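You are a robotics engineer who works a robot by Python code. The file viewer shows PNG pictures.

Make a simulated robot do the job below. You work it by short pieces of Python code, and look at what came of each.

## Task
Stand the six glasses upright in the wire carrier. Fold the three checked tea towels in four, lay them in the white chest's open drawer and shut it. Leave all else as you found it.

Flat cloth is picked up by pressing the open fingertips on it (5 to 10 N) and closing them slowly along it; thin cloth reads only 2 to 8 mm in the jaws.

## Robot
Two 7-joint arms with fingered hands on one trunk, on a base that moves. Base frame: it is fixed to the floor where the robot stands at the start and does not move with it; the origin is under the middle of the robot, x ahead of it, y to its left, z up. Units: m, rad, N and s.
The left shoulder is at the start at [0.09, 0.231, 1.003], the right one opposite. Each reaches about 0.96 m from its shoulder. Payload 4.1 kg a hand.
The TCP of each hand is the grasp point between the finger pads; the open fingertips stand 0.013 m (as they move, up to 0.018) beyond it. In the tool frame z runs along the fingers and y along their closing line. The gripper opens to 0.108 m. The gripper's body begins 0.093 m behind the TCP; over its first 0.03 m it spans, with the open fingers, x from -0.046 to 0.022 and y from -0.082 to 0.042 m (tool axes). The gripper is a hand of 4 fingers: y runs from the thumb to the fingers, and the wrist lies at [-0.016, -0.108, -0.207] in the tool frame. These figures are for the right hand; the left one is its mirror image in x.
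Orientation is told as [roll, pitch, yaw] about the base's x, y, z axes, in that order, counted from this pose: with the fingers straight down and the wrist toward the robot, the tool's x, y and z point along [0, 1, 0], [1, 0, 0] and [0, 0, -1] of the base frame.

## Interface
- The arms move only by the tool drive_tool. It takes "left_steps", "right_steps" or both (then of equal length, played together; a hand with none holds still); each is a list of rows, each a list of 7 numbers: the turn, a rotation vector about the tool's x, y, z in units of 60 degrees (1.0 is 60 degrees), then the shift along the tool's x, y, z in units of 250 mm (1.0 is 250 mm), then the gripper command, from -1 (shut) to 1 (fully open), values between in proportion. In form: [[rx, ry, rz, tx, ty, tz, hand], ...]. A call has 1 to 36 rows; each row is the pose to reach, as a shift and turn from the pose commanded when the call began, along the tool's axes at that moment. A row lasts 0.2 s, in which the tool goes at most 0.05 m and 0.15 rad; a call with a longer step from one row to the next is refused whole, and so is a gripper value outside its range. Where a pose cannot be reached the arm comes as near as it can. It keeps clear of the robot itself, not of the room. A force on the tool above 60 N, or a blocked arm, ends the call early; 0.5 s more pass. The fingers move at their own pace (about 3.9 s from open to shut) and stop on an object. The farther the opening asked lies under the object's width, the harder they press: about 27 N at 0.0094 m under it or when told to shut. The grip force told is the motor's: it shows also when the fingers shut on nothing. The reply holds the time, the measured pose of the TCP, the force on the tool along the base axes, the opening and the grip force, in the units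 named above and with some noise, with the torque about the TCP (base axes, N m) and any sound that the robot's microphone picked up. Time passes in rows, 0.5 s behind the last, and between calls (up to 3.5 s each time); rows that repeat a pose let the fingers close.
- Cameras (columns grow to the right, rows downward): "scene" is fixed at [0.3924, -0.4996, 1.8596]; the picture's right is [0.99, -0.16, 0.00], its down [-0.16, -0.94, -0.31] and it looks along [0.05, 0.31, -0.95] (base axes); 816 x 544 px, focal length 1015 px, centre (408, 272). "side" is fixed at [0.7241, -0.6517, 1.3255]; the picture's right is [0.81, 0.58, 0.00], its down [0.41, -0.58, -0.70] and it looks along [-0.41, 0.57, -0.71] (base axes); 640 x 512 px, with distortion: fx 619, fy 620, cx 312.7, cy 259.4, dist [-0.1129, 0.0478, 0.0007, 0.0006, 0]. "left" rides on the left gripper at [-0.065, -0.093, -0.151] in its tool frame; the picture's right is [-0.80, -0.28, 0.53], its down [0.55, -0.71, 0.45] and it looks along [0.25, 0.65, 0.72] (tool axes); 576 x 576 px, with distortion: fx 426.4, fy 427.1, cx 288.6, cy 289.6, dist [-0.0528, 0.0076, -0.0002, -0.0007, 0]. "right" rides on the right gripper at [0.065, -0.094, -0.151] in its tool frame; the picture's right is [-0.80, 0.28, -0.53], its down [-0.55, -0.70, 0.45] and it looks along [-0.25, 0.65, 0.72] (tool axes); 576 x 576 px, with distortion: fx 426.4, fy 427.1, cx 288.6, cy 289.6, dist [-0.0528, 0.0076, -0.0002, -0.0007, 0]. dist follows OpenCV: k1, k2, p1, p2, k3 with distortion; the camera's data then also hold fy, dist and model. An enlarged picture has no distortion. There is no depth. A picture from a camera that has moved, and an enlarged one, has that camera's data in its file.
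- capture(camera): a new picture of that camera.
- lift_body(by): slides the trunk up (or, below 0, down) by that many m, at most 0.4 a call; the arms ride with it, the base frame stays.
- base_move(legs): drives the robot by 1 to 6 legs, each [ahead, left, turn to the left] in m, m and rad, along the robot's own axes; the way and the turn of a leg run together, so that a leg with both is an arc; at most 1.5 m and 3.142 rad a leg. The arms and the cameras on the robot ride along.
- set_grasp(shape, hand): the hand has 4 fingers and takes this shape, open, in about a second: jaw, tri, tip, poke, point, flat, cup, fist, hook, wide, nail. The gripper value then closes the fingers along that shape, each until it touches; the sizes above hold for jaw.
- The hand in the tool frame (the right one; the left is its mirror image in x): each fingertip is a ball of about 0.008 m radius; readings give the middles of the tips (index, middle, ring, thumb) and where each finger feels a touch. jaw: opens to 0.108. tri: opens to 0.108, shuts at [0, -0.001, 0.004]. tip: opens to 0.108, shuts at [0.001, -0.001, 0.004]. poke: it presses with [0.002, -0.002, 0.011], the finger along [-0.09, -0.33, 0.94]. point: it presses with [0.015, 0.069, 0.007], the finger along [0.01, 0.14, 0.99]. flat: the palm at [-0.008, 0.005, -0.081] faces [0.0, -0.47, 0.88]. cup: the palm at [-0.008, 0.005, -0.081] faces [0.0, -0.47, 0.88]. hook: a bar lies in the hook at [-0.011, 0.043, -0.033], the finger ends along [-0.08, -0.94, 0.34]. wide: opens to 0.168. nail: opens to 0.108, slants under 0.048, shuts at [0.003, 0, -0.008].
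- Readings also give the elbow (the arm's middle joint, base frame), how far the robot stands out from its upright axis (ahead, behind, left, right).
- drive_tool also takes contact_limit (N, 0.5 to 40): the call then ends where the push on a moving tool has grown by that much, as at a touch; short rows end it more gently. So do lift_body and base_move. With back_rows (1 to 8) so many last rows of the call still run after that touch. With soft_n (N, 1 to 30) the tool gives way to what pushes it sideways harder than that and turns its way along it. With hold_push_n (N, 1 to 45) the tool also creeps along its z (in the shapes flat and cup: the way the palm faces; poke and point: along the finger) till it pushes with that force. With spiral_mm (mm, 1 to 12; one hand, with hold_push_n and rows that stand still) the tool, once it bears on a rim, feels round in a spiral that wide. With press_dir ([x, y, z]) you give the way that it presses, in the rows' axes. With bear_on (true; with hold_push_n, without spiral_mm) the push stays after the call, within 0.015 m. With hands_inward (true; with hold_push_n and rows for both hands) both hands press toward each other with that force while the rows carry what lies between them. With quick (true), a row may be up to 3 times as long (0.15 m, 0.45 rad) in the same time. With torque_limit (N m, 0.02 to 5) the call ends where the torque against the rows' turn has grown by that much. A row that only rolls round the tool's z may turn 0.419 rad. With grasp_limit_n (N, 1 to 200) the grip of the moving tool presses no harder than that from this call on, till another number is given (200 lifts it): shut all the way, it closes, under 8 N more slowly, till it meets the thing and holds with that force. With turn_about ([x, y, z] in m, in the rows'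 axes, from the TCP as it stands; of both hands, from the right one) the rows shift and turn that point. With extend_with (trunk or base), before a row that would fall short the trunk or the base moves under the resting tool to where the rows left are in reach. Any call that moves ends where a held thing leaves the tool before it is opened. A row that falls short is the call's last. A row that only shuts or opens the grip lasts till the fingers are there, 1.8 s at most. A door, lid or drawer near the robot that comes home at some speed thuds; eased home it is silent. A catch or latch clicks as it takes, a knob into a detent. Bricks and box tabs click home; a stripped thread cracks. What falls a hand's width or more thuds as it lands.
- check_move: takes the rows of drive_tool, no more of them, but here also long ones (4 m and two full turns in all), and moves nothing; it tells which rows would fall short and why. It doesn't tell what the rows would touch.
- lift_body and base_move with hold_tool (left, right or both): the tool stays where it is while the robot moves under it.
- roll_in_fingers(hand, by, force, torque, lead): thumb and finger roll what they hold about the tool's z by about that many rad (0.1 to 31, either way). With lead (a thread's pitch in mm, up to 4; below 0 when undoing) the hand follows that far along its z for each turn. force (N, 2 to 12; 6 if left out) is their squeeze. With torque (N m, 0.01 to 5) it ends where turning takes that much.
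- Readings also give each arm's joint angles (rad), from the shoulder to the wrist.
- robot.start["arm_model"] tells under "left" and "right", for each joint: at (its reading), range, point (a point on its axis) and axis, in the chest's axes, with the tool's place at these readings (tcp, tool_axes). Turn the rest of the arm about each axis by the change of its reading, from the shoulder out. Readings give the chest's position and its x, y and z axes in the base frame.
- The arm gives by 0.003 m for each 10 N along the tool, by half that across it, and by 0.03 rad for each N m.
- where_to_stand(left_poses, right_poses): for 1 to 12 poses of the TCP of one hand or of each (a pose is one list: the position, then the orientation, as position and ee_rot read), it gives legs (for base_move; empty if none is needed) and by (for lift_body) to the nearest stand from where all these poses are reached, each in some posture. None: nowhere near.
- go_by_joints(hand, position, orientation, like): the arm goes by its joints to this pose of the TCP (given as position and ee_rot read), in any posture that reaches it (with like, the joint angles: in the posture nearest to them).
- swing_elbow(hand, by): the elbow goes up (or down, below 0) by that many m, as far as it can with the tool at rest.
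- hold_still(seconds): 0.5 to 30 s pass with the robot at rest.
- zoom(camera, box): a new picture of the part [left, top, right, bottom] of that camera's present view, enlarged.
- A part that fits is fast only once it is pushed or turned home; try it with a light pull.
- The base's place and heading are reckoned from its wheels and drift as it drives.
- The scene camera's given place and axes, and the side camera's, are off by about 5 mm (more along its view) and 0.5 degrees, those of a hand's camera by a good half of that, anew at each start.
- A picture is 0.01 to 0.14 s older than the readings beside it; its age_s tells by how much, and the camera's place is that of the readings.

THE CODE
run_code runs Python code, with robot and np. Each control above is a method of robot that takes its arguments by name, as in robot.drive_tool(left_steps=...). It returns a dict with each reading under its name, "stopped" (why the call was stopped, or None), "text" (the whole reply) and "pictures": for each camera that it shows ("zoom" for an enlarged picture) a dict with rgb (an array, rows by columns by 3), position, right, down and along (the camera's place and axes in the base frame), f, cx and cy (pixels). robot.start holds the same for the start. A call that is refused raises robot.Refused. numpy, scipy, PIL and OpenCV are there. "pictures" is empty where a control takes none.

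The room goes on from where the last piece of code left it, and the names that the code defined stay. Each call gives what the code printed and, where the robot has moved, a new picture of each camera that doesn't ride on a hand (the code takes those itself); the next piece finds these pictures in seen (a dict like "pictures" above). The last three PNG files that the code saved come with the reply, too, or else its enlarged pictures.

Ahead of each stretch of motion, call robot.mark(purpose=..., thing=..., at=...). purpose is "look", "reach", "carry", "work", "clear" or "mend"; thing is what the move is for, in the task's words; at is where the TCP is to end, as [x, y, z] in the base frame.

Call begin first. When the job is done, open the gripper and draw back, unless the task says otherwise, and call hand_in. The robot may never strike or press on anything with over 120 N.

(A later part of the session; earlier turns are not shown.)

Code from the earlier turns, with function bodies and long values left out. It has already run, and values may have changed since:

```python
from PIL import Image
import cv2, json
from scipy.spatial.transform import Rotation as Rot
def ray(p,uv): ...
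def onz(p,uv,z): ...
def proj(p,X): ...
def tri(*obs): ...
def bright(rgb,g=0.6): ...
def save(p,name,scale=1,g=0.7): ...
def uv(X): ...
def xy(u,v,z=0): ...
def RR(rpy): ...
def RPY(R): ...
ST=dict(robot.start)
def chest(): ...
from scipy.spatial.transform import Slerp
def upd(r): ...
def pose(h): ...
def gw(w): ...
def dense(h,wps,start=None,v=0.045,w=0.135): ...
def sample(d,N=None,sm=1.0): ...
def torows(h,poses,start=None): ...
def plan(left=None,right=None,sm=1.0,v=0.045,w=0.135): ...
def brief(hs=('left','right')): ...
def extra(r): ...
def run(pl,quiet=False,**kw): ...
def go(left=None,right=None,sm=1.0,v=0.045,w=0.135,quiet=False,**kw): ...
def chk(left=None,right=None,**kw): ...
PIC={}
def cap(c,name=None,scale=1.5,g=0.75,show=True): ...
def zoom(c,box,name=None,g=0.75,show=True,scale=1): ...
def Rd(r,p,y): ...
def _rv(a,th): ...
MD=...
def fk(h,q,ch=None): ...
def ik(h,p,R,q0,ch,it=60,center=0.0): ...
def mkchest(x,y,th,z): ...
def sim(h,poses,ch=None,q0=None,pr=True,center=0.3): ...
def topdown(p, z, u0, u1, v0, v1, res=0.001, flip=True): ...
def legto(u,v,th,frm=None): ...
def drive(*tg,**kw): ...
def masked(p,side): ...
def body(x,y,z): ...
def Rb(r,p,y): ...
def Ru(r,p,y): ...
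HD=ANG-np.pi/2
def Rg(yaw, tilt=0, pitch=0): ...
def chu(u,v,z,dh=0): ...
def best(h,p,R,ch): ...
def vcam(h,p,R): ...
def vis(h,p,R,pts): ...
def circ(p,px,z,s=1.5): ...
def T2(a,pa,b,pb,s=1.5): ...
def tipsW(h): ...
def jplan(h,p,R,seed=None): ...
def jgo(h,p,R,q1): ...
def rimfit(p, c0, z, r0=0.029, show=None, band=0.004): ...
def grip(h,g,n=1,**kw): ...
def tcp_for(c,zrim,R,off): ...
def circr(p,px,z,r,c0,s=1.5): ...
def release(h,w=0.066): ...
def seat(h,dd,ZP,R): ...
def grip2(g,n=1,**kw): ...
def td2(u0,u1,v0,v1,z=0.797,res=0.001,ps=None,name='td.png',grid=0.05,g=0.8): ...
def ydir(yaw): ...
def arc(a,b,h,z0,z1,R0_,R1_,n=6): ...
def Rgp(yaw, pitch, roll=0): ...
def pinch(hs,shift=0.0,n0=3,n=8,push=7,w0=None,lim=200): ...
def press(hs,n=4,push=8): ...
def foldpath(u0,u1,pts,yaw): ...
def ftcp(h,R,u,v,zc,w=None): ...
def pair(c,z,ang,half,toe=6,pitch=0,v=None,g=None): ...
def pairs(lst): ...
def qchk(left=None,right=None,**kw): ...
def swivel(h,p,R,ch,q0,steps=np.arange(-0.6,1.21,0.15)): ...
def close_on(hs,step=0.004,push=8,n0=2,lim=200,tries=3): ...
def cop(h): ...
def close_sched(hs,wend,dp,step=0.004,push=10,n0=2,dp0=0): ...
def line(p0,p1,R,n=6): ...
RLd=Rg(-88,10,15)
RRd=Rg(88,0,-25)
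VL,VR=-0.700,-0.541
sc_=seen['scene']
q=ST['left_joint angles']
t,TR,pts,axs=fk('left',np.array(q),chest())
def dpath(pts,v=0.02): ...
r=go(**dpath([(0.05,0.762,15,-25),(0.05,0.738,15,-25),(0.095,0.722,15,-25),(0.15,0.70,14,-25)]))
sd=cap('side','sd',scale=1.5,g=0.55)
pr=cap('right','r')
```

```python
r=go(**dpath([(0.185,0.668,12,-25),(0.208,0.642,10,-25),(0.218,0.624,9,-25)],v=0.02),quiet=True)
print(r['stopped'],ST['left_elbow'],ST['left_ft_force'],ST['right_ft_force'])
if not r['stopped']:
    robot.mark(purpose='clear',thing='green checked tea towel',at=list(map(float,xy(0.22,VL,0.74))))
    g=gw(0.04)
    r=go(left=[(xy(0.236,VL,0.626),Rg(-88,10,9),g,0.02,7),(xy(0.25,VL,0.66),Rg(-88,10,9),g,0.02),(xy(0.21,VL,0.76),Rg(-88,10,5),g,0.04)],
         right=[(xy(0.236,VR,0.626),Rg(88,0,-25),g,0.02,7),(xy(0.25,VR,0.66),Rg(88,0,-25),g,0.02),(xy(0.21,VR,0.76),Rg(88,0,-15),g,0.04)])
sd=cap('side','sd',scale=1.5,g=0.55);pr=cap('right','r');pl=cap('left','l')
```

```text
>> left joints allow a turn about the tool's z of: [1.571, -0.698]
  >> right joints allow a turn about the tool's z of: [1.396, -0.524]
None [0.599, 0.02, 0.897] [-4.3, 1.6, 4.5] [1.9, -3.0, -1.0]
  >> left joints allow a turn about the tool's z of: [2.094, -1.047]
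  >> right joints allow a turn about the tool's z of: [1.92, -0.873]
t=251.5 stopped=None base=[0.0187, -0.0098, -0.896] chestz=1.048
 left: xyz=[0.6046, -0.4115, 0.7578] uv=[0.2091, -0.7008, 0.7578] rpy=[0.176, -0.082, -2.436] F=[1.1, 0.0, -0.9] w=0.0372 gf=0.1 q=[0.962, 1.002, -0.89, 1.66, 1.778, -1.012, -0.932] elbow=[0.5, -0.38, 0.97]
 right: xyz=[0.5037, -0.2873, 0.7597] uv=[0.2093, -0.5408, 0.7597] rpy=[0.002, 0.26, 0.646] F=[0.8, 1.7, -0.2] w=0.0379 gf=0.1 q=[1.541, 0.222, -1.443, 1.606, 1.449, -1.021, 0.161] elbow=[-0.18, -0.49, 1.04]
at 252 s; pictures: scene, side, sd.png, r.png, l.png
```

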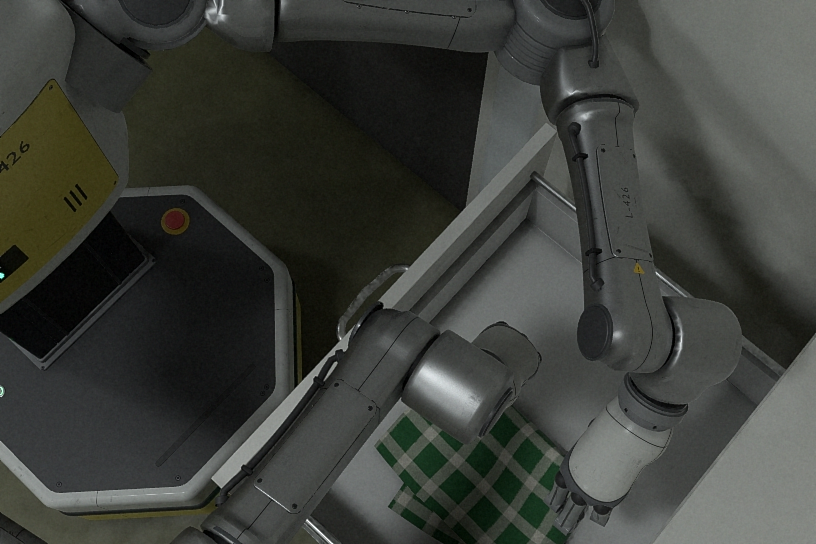

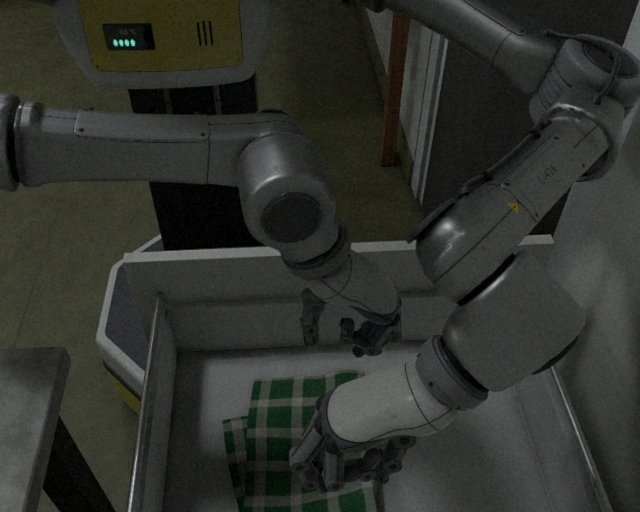

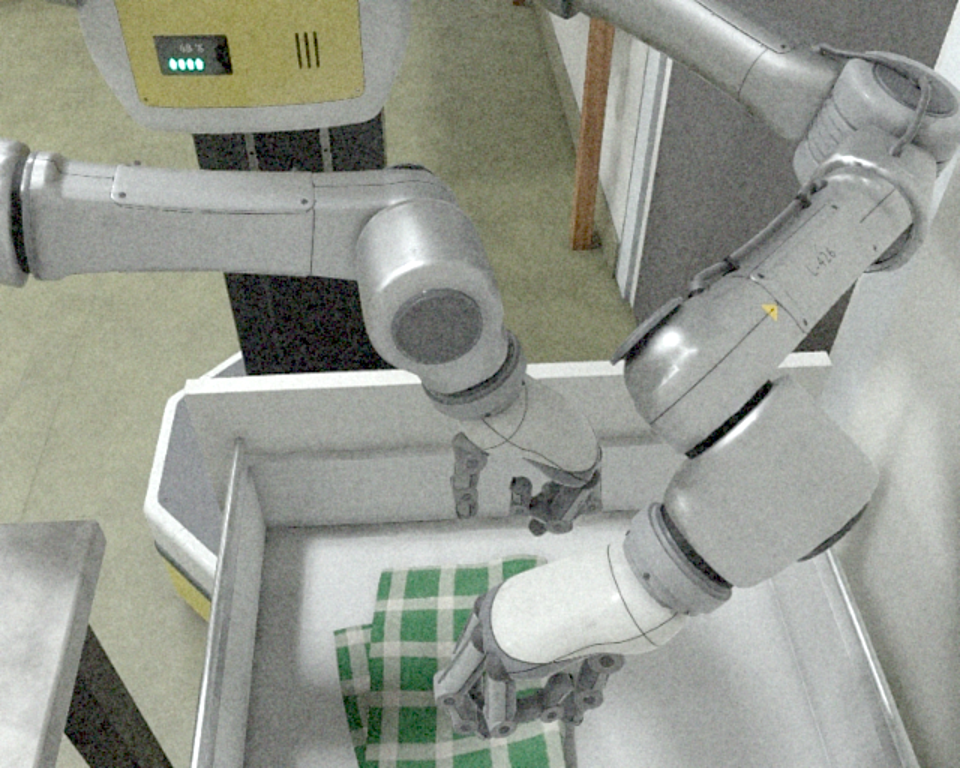

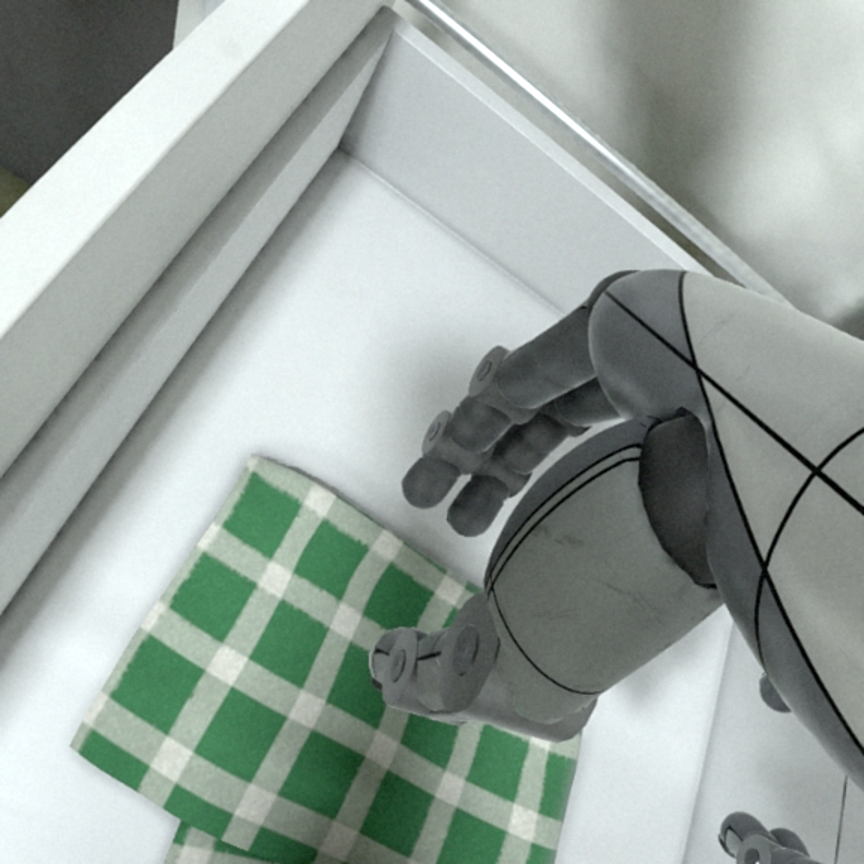

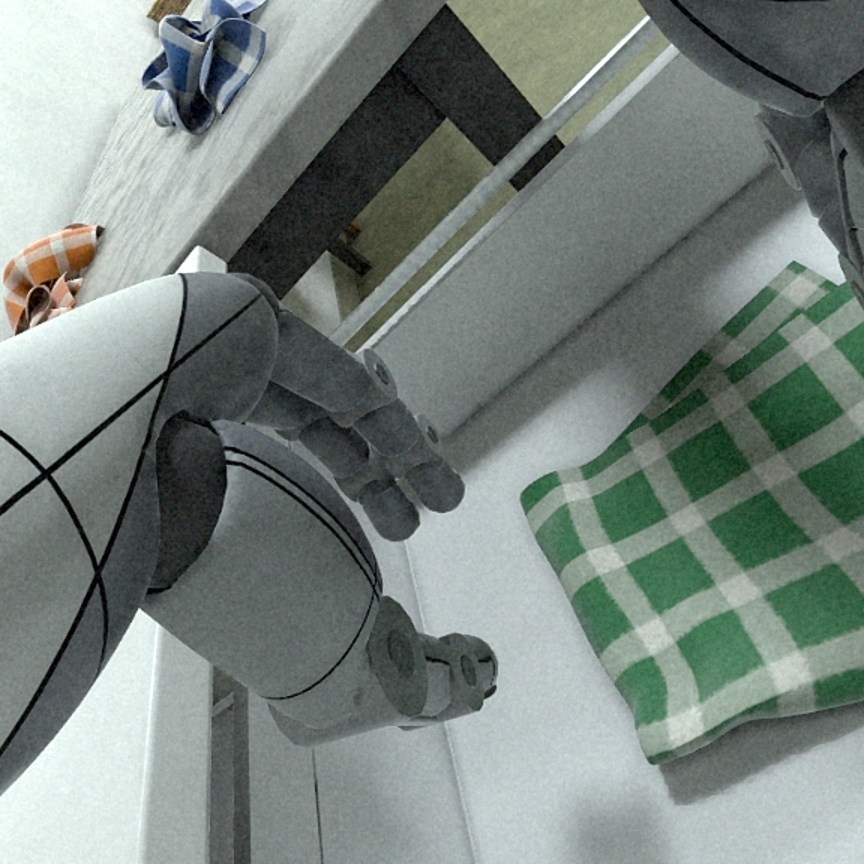

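```python
td2(-0.05,0.35,-0.85,-0.40,z=0.61,res=0.001,ps=[pl,pr,seen['scene']],name='td.png')
print(list(PIC.keys()))
td2(-0.65,-0.15,-1.25,-0.55,z=0.815,res=0.001,ps=[PIC['blue_from_left']],name='td2.png')
```

```text
['l0', 'r0', 'l1', 'r1', 'zl', 'l2', 'r2', 'r2z', 'l3', 'r3', 'l4', 'r4', 'l5', 'r5', 'g1', 'c1', 'l6', 'r6', 'l7', 'r7', 'l7a', 'l7b', 'l7c', 'r7a', 'r7b', 'r7c', 'rtips', 'ltips', 'r8', 'z', 'r9', 'r', 'r2_', 'l', 'lz', 'rz', 'z1', 'blue_from_left', 'sd']
at 252 s; pictures: td.png, td2.png
```

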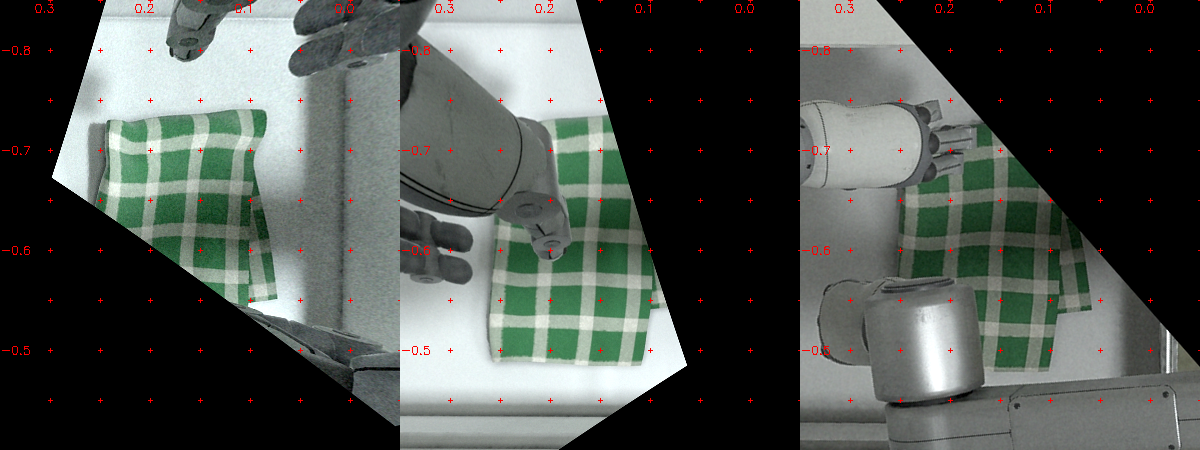

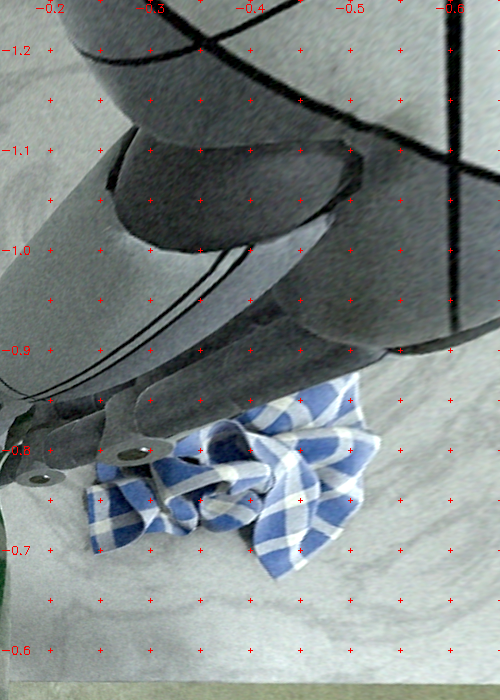

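```python
r=upd(robot.lift_body(by=0.225));extra(r);print(r['stopped'])
robot.mark(purpose='reach',thing='blue checked tea towel',at=list(map(float,xy(-0.50,-0.87,0.82))))
b=ST['robot x, y, heading'];bu,bv=uv([b[0],b[1],0])[:2]
g=gw(0.05)
r=go(left=[(xy(bu+0.01,bv-0.72,0.96),Rg(-90,0,0),g)],right=[(xy(bu-0.01,bv-0.52,0.96),Rg(90,0,0),g)])
r=drive((-0.47,-0.16,HD))
pl=cap('left','bl0'); pr=cap('right','br0')
td2(-0.65,-0.15,-1.0,-0.55,z=0.81,res=0.0008,ps=[pl,pr],name='td.png')
```

```text
None
  >> left joints allow a turn about the tool's z of: [0.524, -1.745]
  >> right joints allow a turn about the tool's z of: [2.618, -1.92]
t=257.4 stopped=None base=[0.0187, -0.0098, -0.896] chestz=1.2739
 left: xyz=[0.4811, -0.5611, 0.9611] uv=[0.0189, -0.7389, 0.9611] rpy=[-0.002, 0.0, -2.461] F=[-0.1, 0.2, -0.5] w=0.0475 gf=0.0 q=[1.201, 0.529, -1.021, 1.248, 1.691, -1.138, -0.771] elbow=[0.33, -0.47, 1.19]
 right: xyz=[0.3389, -0.4189, 0.9614] uv=[-0.0016, -0.5388, 0.9614] rpy=[-0.002, 0.003, 0.679] F=[-1.6, 0.2, 1.2] w=0.049 gf=0.0 q=[1.248, 0.833, -1.414, 2.093, 1.379, -0.757, -0.075] elbow=[-0.43, -0.43, 1.24]
legs [[0.143, -0.478, 0.008]]
t=260.8 stopped=None base=[-0.2629, -0.4176, -0.893] chestz=1.2739
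 left: xyz=[0.204, -0.9667, 0.9614] uv=[-0.4521, -0.8785, 0.9614] rpy=[-0.002, 0.0, -2.458] F=[1.1, 0.0, -0.6] w=0.0475 gf=0.1 q=[1.201, 0.529, -1.021, 1.25, 1.691, -1.14, -0.77] elbow=[-0.14, -0.61, 1.19]
 right: xyz=[0.0618, -0.8255, 0.9613] uv=[-0.4732, -0.6792, 0.9613] rpy=[0.0, 0.002, 0.683] F=[0.9, -0.2, -0.3] w=0.049 gf=0.0 q=[1.248, 0.833, -1.414, 2.093, 1.379, -0.757, -0.075] elbow=[-0.9, -0.58, 1.24]
base uv [-0.4675 -0.1579] rel heading -90.31097616713903
at 261 s; pictures: scene, side, bl0.png, br0.png, td.png
```

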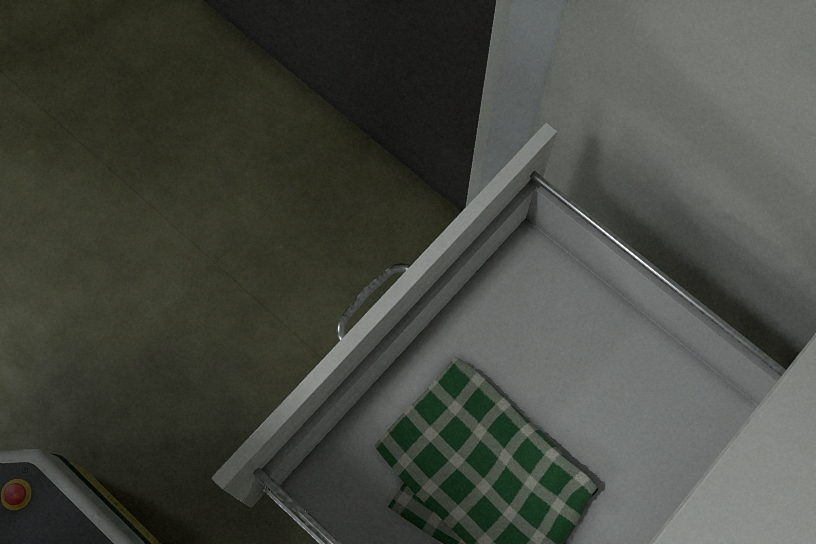

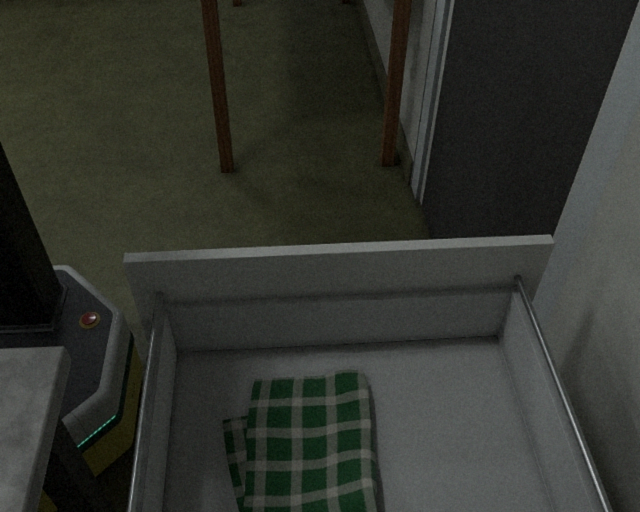

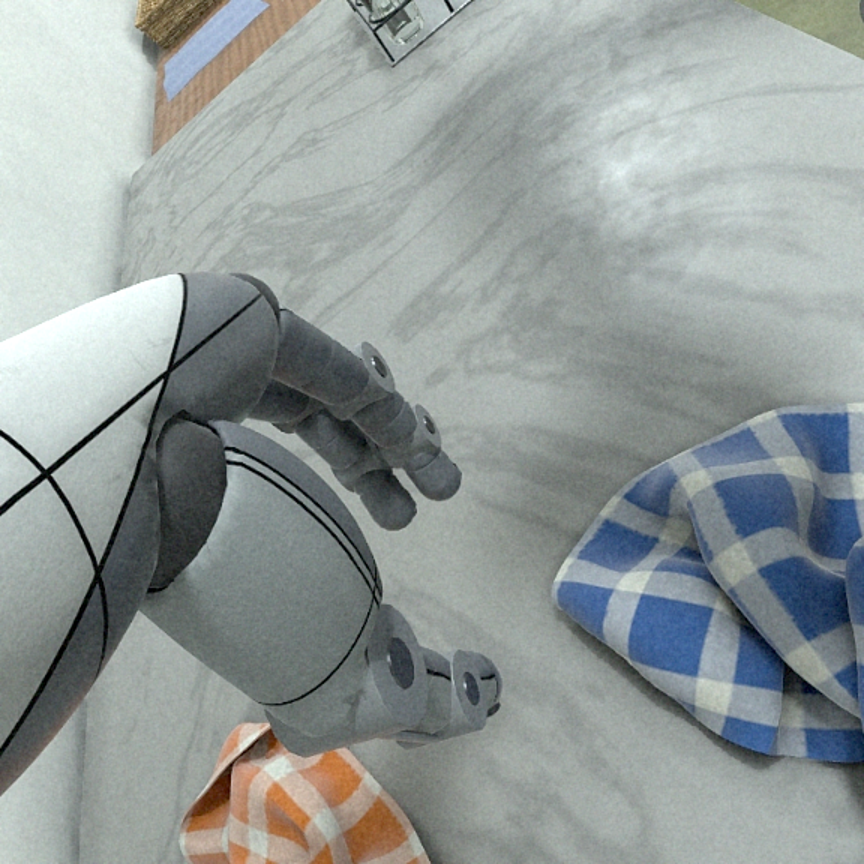

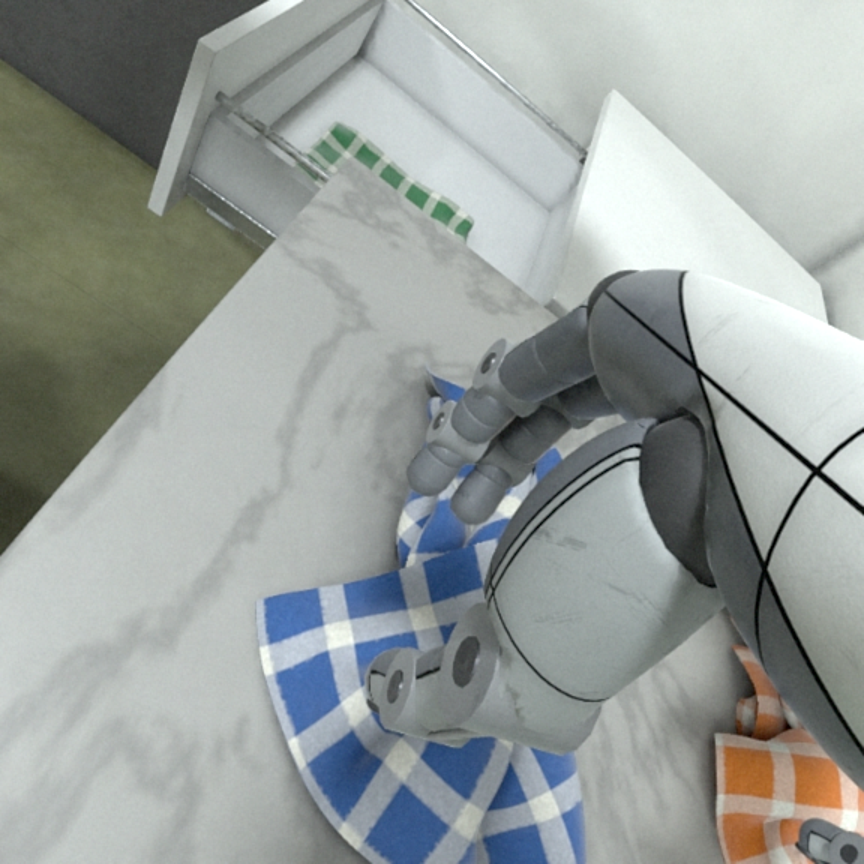

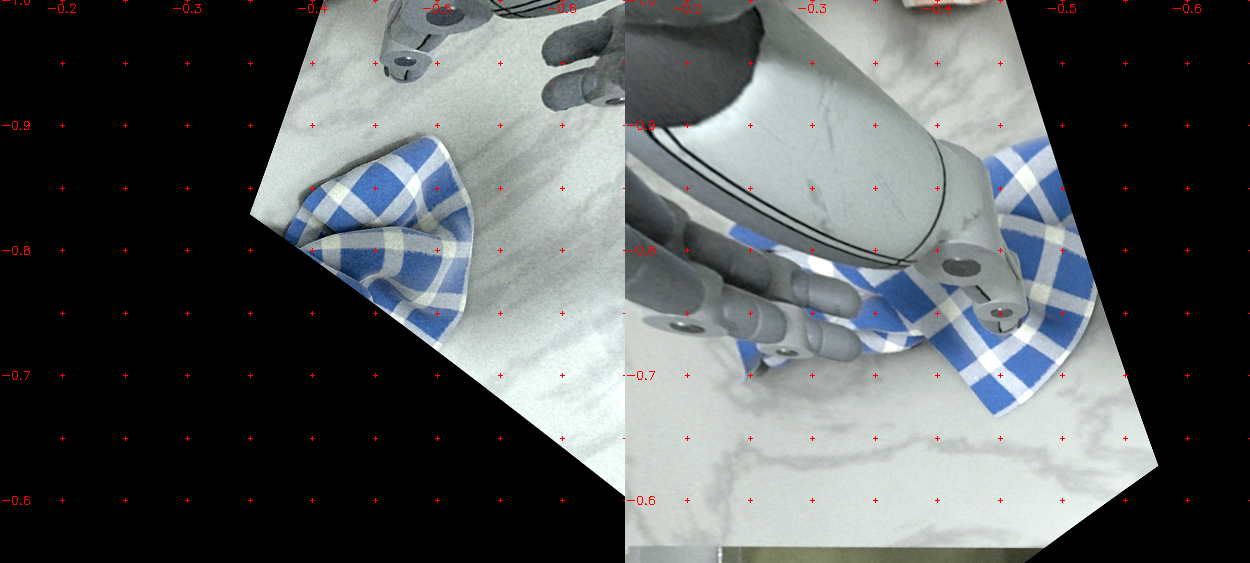

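```python
zl=zoom('left',[350,250,576,530],'zl',1.5); zr=zoom('right',[140,340,400,576],'zr',1.5)
for nm,p,px in [('near',pr,(257,600)),('far',pl,(552,592))]:
    for z in (0.801,0.81,0.82): print(nm,z,uv(onz(p,np.array(px)/1.5,z)).round(4))
X,e=tri((pr,np.array([257,600])/1.5),(PIC['blue_from_left'],np.array([465,246])/1.5));print(uv(X).round(3),e)
X,e=tri((pr,np.array([541,805])/1.5),(pl,np.array([637,583])/1.5));print(uv(X).round(3),e)
```

```text
near 0.801 [-0.4434 -0.6677  0.801 ]
near 0.81 [-0.4469 -0.6661  0.81  ]
near 0.82 [-0.4508 -0.6643  0.82  ]
far 0.801 [-0.5009 -0.8929  0.801 ]
far 0.81 [-0.4969 -0.8907  0.81  ]
far 0.82 [-0.4923 -0.8882  0.82  ]
[-0.443 -0.669  0.801] [0.0016, 0.0016]
[-0.474 -0.849  0.82 ] [0.0011, 0.0011]
at 261 s; pictures: zl.png, zr.png
```

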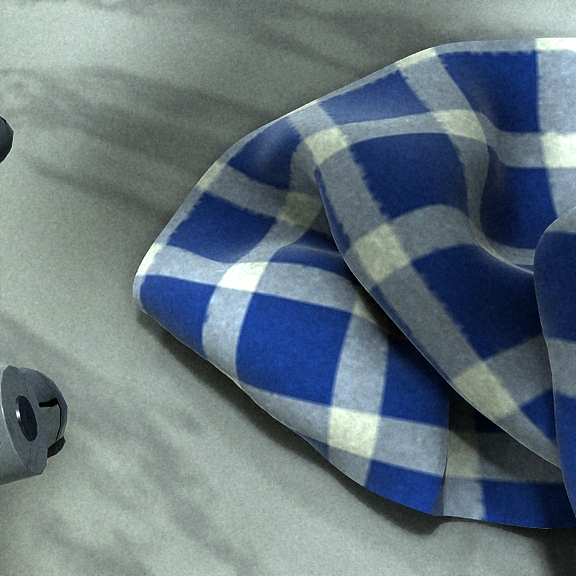

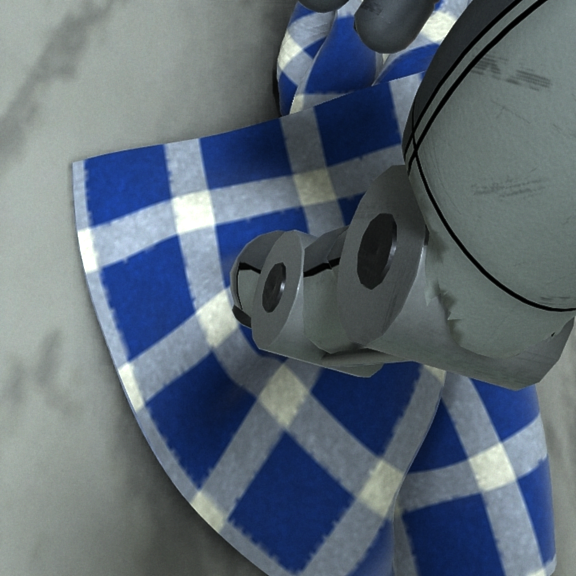

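```python
gL=np.array([-0.482,-0.859]);gR=np.array([-0.444,-0.708])
RL0=Rg(-72,-3,0);RR0=Rg(42,0,0);g=gw(0.042)
wl=[(xy(*gL,0.87),RL0,g),(xy(*gL,0.8135),RL0,g)];wr=[(xy(*gR,0.87),RR0,g),(xy(*gR,0.8135),RR0,g)]
print(qchk(left=wl,right=wr))
P=plan(wl,wr)
a=sim('left',P['left'],center=0);b=sim('right',P['right'],center=0)
print(np.round([MD['right']['lo'],MD['right']['hi']],2));print(np.round([MD['left']['lo'],MD['left']['hi']],2))
def seg(A,B,n=8):
    (p0,R0),(p1,R1)=A,B;sl=Slerp([0,1],Rot.from_matrix([R0,R1]))
    return [(p0+(p1-p0)*t,sl(t).as_matrix()) for t in np.linspace(0,1,n)]
bu,bv=-0.4675,-0.158
for zc in (1.274,1.43):
  ch=chu(bu,bv,zc)
  for h,q0,v_,R0,R1 in (('left',a[-1][0],-0.92,RL0,Rg(-90)),('right',b[-1][0],-0.655,RR0,Rg(90))):
    s=sim(h,seg((xy(*(gL if h=='left' else gR),0.8135+zc-1.274),R0),(xy(-0.55,v_,1.26),R1)),ch=ch,q0=q0,center=0)
    s=sim(h,seg((xy(-0.55,v_,1.26),R1),(xy(-0.27,v_,1.0),R1)),ch=ch,q0=s[-1][0],center=0)
    s=sim(h,seg((xy(-0.27,v_,1.0),R1),(xy(-0.5,v_,0.83),R1)),ch=ch,q0=s[-1][0],center=0)
```

```text
(True, '')
left maxerr 0.0000 minmargin 0.81 endmargin 0.81 q [ 1.03  0.41 -1.15  1.18  1.44 -0.82 -0.46] elbow uv [-0.17 -0.59  1.11] max u elbow -0.14
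right maxerr 0.0000 minmargin 0.43 endmargin 0.65 q [ 0.81  0.55 -1.38  1.86  0.38 -0.98  0.93] elbow uv [-0.85 -0.52  1.06] max u elbow -0.85
[[-1.15 -0.4  -2.57  0.03 -2.86 -2.01 -3.  ]
 [ 2.97  2.57  2.57  2.51  2.86  2.01  3.  ]]
[[-1.15 -0.4  -2.57  0.03 -2.86 -2.01 -3.  ]
 [ 2.97  2.57  2.57  2.51  2.86  2.01  3.  ]]
left maxerr 0.0140 minmargin 0.13 endmargin 0.13 q [ 1.89  0.09 -0.64  0.16  1.61 -1.57 -1.03] elbow uv [-0.37 -0.59  1.41] max u elbow -0.17
left maxerr 1.4853 minmargin 0.00 endmargin 0.00 q [ 2.97 -0.4  -0.01  0.03  2.86 -2.01 -3.  ] elbow uv [-0.56 -0.25  1.52] max u elbow -0.36
left maxerr 1.4895 minmargin 0.00 endmargin 0.00 q [ 2.97 -0.4  -0.21  0.03  2.86 -2.01 -3.  ] elbow uv [-0.56 -0.25  1.52] max u elbow -0.56
right maxerr 0.0000 minmargin 0.23 endmargin 0.39 q [ 1.61  1.18 -1.02  2.12  2.14 -1.12 -0.23] elbow uv [-0.96 -0.51  1.4 ] max u elbow -0.85
right maxerr 0.0000 minmargin 0.35 endmargin 0.68 q [ 1.46  0.39 -1.46  1.84  1.31 -0.76  0.23] elbow uv [-0.72 -0.63  1.26] max u elbow -0.72
right maxerr 0.0000 minmargin 0.52 endmargin 0.54 q [ 1.14  0.8  -1.67  1.97  1.18 -0.5  -0.1 ] elbow uv [-0.9  -0.56  1.19] max u elbow -0.72
left maxerr 0.0091 minmargin 0.27 endmargin 0.27 q [ 1.64  0.06 -0.68  0.3   1.6  -1.49 -1.2 ] elbow uv [-0.35 -0.61  1.47] max u elbow -0.18
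left maxerr 0.0204 minmargin 0.00 endmargin 0.24 q [ 1.21  0.31 -0.69  0.27  1.6  -1.44 -1.72] elbow uv [-0.21 -0.61  1.33] max u elbow -0.21
left maxerr 0.1157 minmargin 0.24 endmargin 0.24 q [ 1.05 -0.04 -0.89  0.27  1.62 -1.05 -1.6 ] elbow uv [-0.33 -0.56  1.25] max u elbow -0.21
right maxerr 0.0000 minmargin 0.20 endmargin 0.20 q [ 1.41  1.18 -1.28  2.32  1.64 -0.82  0.02] elbow uv [-0.97 -0.51  1.5 ] max u elbow -0.85
right maxerr 0.0000 minmargin 0.20 endmargin 0.68 q [ 1.15  0.27 -1.55  1.66  0.9  -0.72  0.38] elbow uv [-0.71 -0.59  1.28] max u elbow -0.71
right maxerr 0.0000 minmargin 0.68 endmargin 0.81 q [ 0.9   0.61 -1.75  1.6   0.87 -0.31  0.08] elbow uv [-0.86 -0.53  1.24] max u elbow -0.71
at 261 s; pictures: scene, side
```

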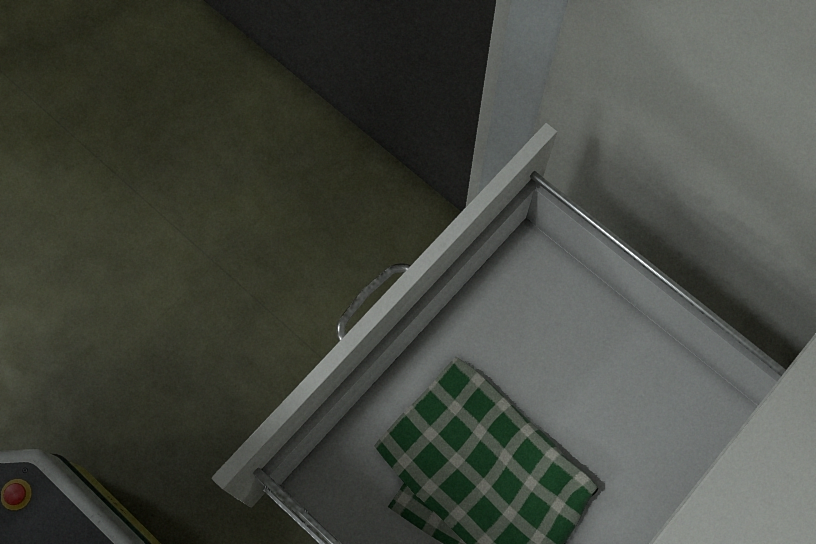

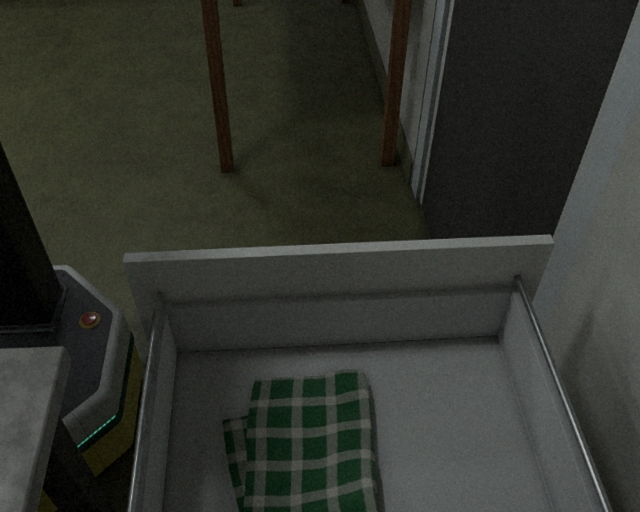

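```python
r=go(left=[(xy(*gL,0.90),RL0,g),(xy(*gL,0.85),RL0,g,0.03)],right=[(xy(*gR,0.90),RR0,g),(xy(*gR,0.85),RR0,g,0.03)])
pl=cap('left','bl1'); pr=cap('right','br1')
def marks(ps,z,u0,u1,v0,v1,res,pts,name='td.png'):
    td2(u0,u1,v0,v1,z=z,res=res,ps=ps,name=name)
    im=np.array(Image.open(name));W=im.shape[1]//len(ps)
    for k in range(len(ps)):
        for u,v in pts: cv2.circle(im,(int(k*W+(u1-u)/res),int((v-v0)/res)),int(0.007/res),(255,0,255),1)
    Image.fromarray(im).save(name)
tips=[uv(tipsW(h))[i,:2] for h in ('left','right') for i in (0,1,3)]
marks([pl,pr],0.803,-0.57,-0.35,-0.95,-0.62,0.0005,tips)
```

```text
>> left joints allow a turn about the tool's z of: [0.698, -0.698]
  >> right joints allow a turn about the tool's z of: [1.571, -0.698]
t=263.4 stopped=None base=[-0.2629, -0.4176, -0.893] chestz=1.2743
 left: xyz=[0.1686, -0.976, 0.85] uv=[-0.4854, -0.8634, 0.85] rpy=[-0.052, 0.0, -1.992] F=[0.2, -0.1, -0.6] w=0.0418 gf=0.1 q=[1.04, 0.469, -1.171, 1.333, 1.267, -0.806, -0.12] elbow=[-0.15, -0.59, 1.12]
 right: xyz=[0.1027, -0.8232, 0.85] uv=[-0.44, -0.7033, 0.85] rpy=[0.0, -0.002, 0.0] F=[-0.4, -0.2, 1.8] w=0.042 gf=0.1 q=[0.885, 0.6, -1.372, 1.943, 0.515, -0.96, 0.784] elbow=[-0.86, -0.54, 1.08]
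at 263 s; pictures: scene, side, bl1.png, br1.png, td.png
```

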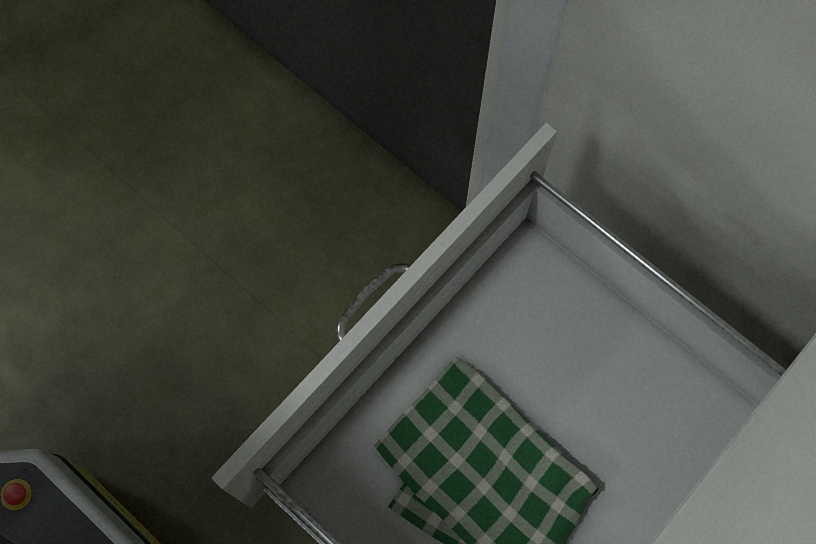

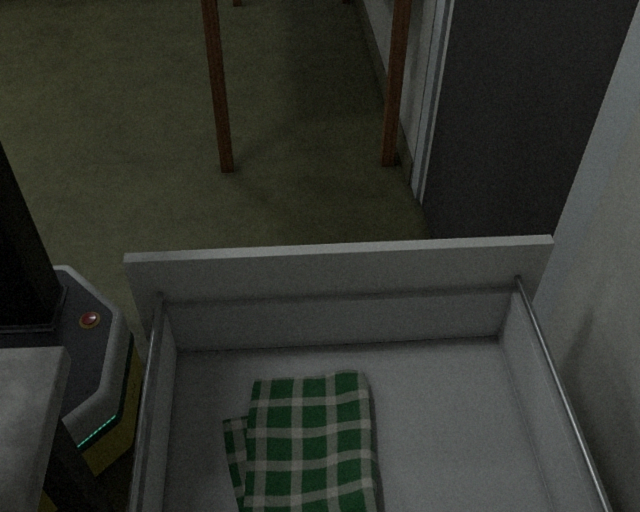

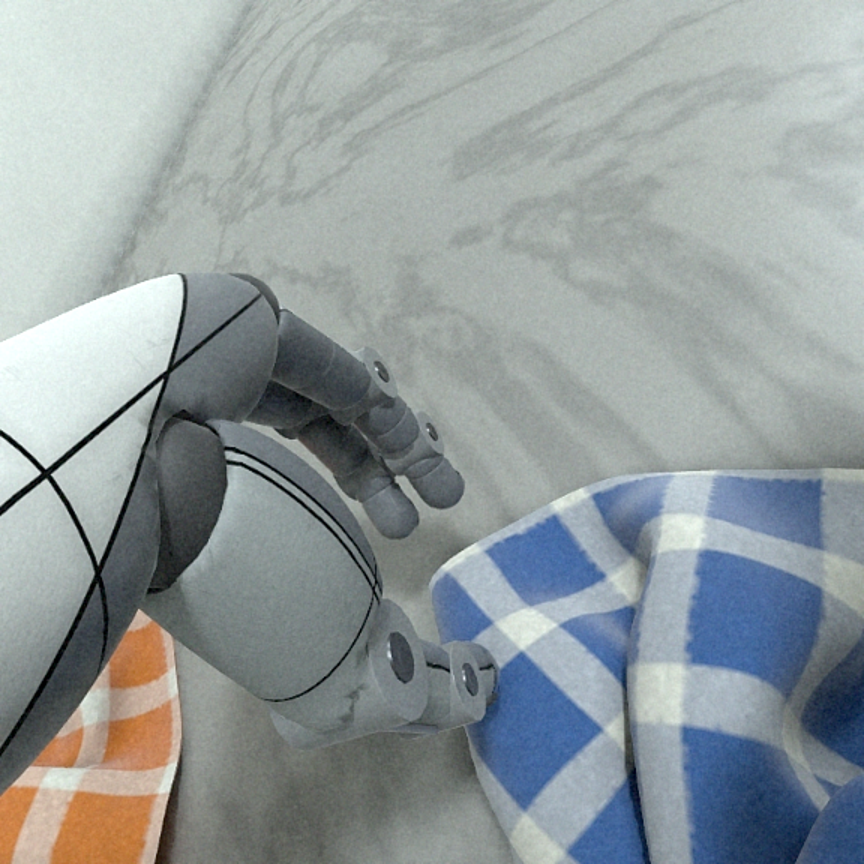

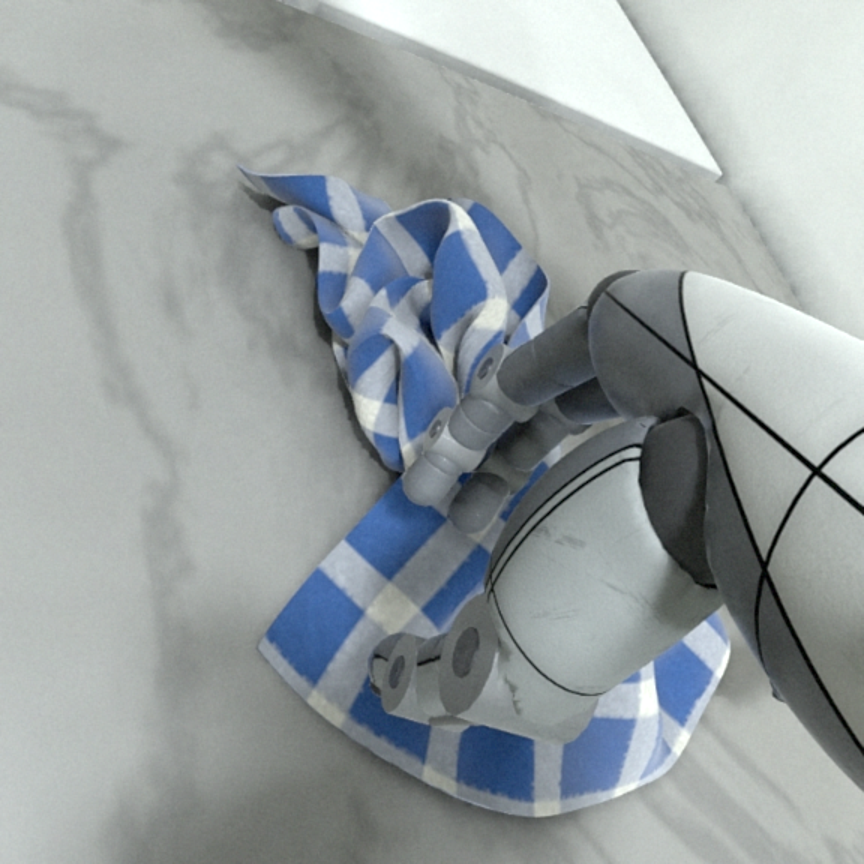

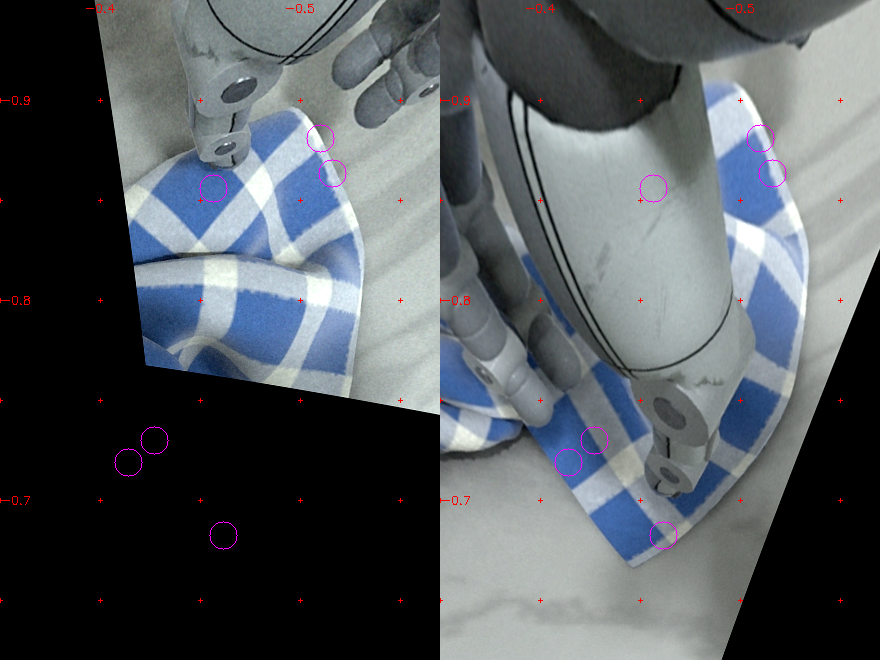

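```python
RR0=Rg(44,0,0.3)
r=go(right=[(xy(-0.443,-0.707,0.826),RR0,g,0.025),(xy(-0.443,-0.707,0.8135),RR0,g,0.012)])
press(('right',),n=4,push=8);print(cop('right'))
pr=cap('right','br2')
```

```text
>> right joints allow a turn about the tool's z of: [1.571, -0.698]
t=264.6 stopped=None base=[-0.2629, -0.4176, -0.893] chestz=1.2746
 right: xyz=[0.1033, -0.8275, 0.8142] uv=[-0.4423, -0.707, 0.8142] rpy=[0.0, -0.002, -0.124] F=[-1.1, 0.3, 2.2] w=0.042 gf=0.1 q=[0.808, 0.552, -1.372, 1.864, 0.387, -0.976, 0.885] elbow=[-0.85, -0.52, 1.06]
  >> left_mean force: [0.2, -0.06, -0.87]
  >> right_mean force: [-1.15, -1.5, 6.72]
  >> right joints allow a turn about the tool's z of: [1.745, -0.698]
t=265.8 stopped=None base=[-0.2629, -0.4176, -0.893] chestz=1.2746
 right: xyz=[0.1038, -0.8279, 0.8137] uv=[-0.4421, -0.7076, 0.8137] rpy=[-0.002, -0.003, -0.122] F=[-1.0, -2.3, 7.8] w=0.0427 gf=0.1 q=[0.806, 0.55, -1.372, 1.859, 0.386, -0.974, 0.881] elbow=[-0.85, -0.52, 1.06]
[[-0.418, -0.7245, 0.8103], [-0.4325, -0.7354, 0.8098], [-0.4687, -0.7173, 0.874], [-0.4613, -0.6839, 0.8106]]
(array([ 0.03 , -0.019]), np.float64(7.8))
at 266 s; pictures: scene, side, br2.png
```

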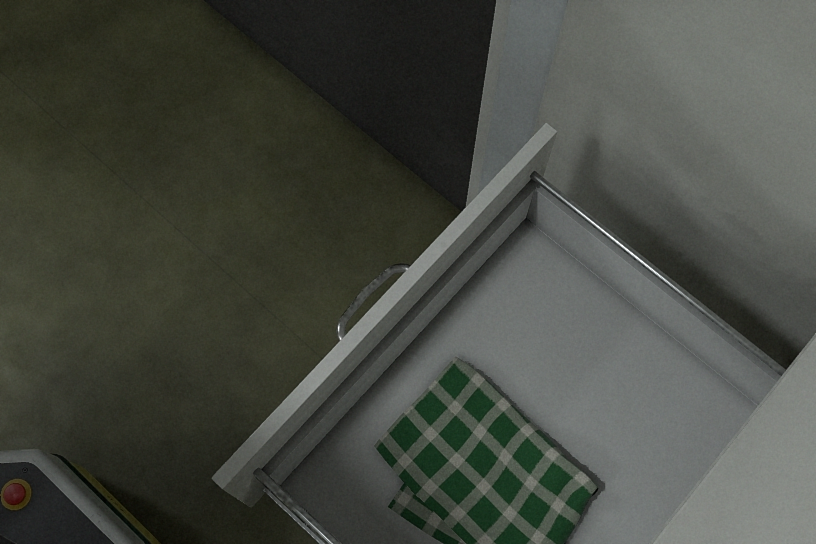

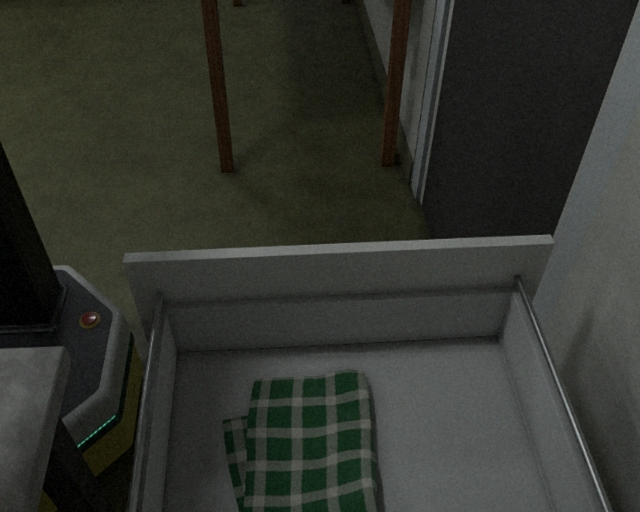

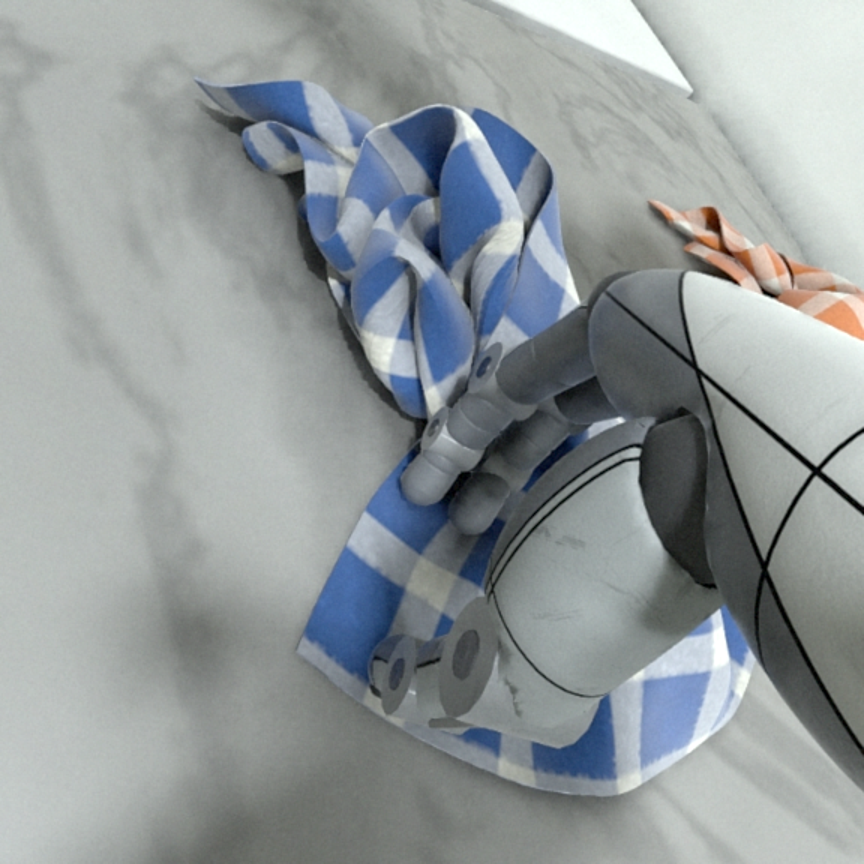

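```python
r=close_on(('right',),step=0.004,push=8,n0=1)
pr=cap('right','br3');pl=cap('left','bl3')
```

```text
>> left_mean force: [0.15, -0.12, -1.02]
  >> right_mean force: [0.2, -0.82, 7.53]
  >> right joints allow a turn about the tool's z of: [1.745, -0.698]
t=270.9 stopped=None base=[-0.2629, -0.4176, -0.893] chestz=1.2746
 right: xyz=[0.1041, -0.8283, 0.8126] uv=[-0.4422, -0.7081, 0.8126] rpy=[0.0, -0.009, -0.122] F=[0.7, -0.8, 7.9] w=0.0055 gf=26.8 q=[0.801, 0.55, -1.368, 1.855, 0.382, -0.967, 0.88] elbow=[-0.85, -0.52, 1.05]
[[0.01, 0.0115, 0.003], [-0.0103, -0.0007, -0.0014], [-0.0266, -0.003, -0.0701], [0.0025, 0.0018, -0.0017]]
at 271 s; pictures: scene, side, br3.png, bl3.png
```

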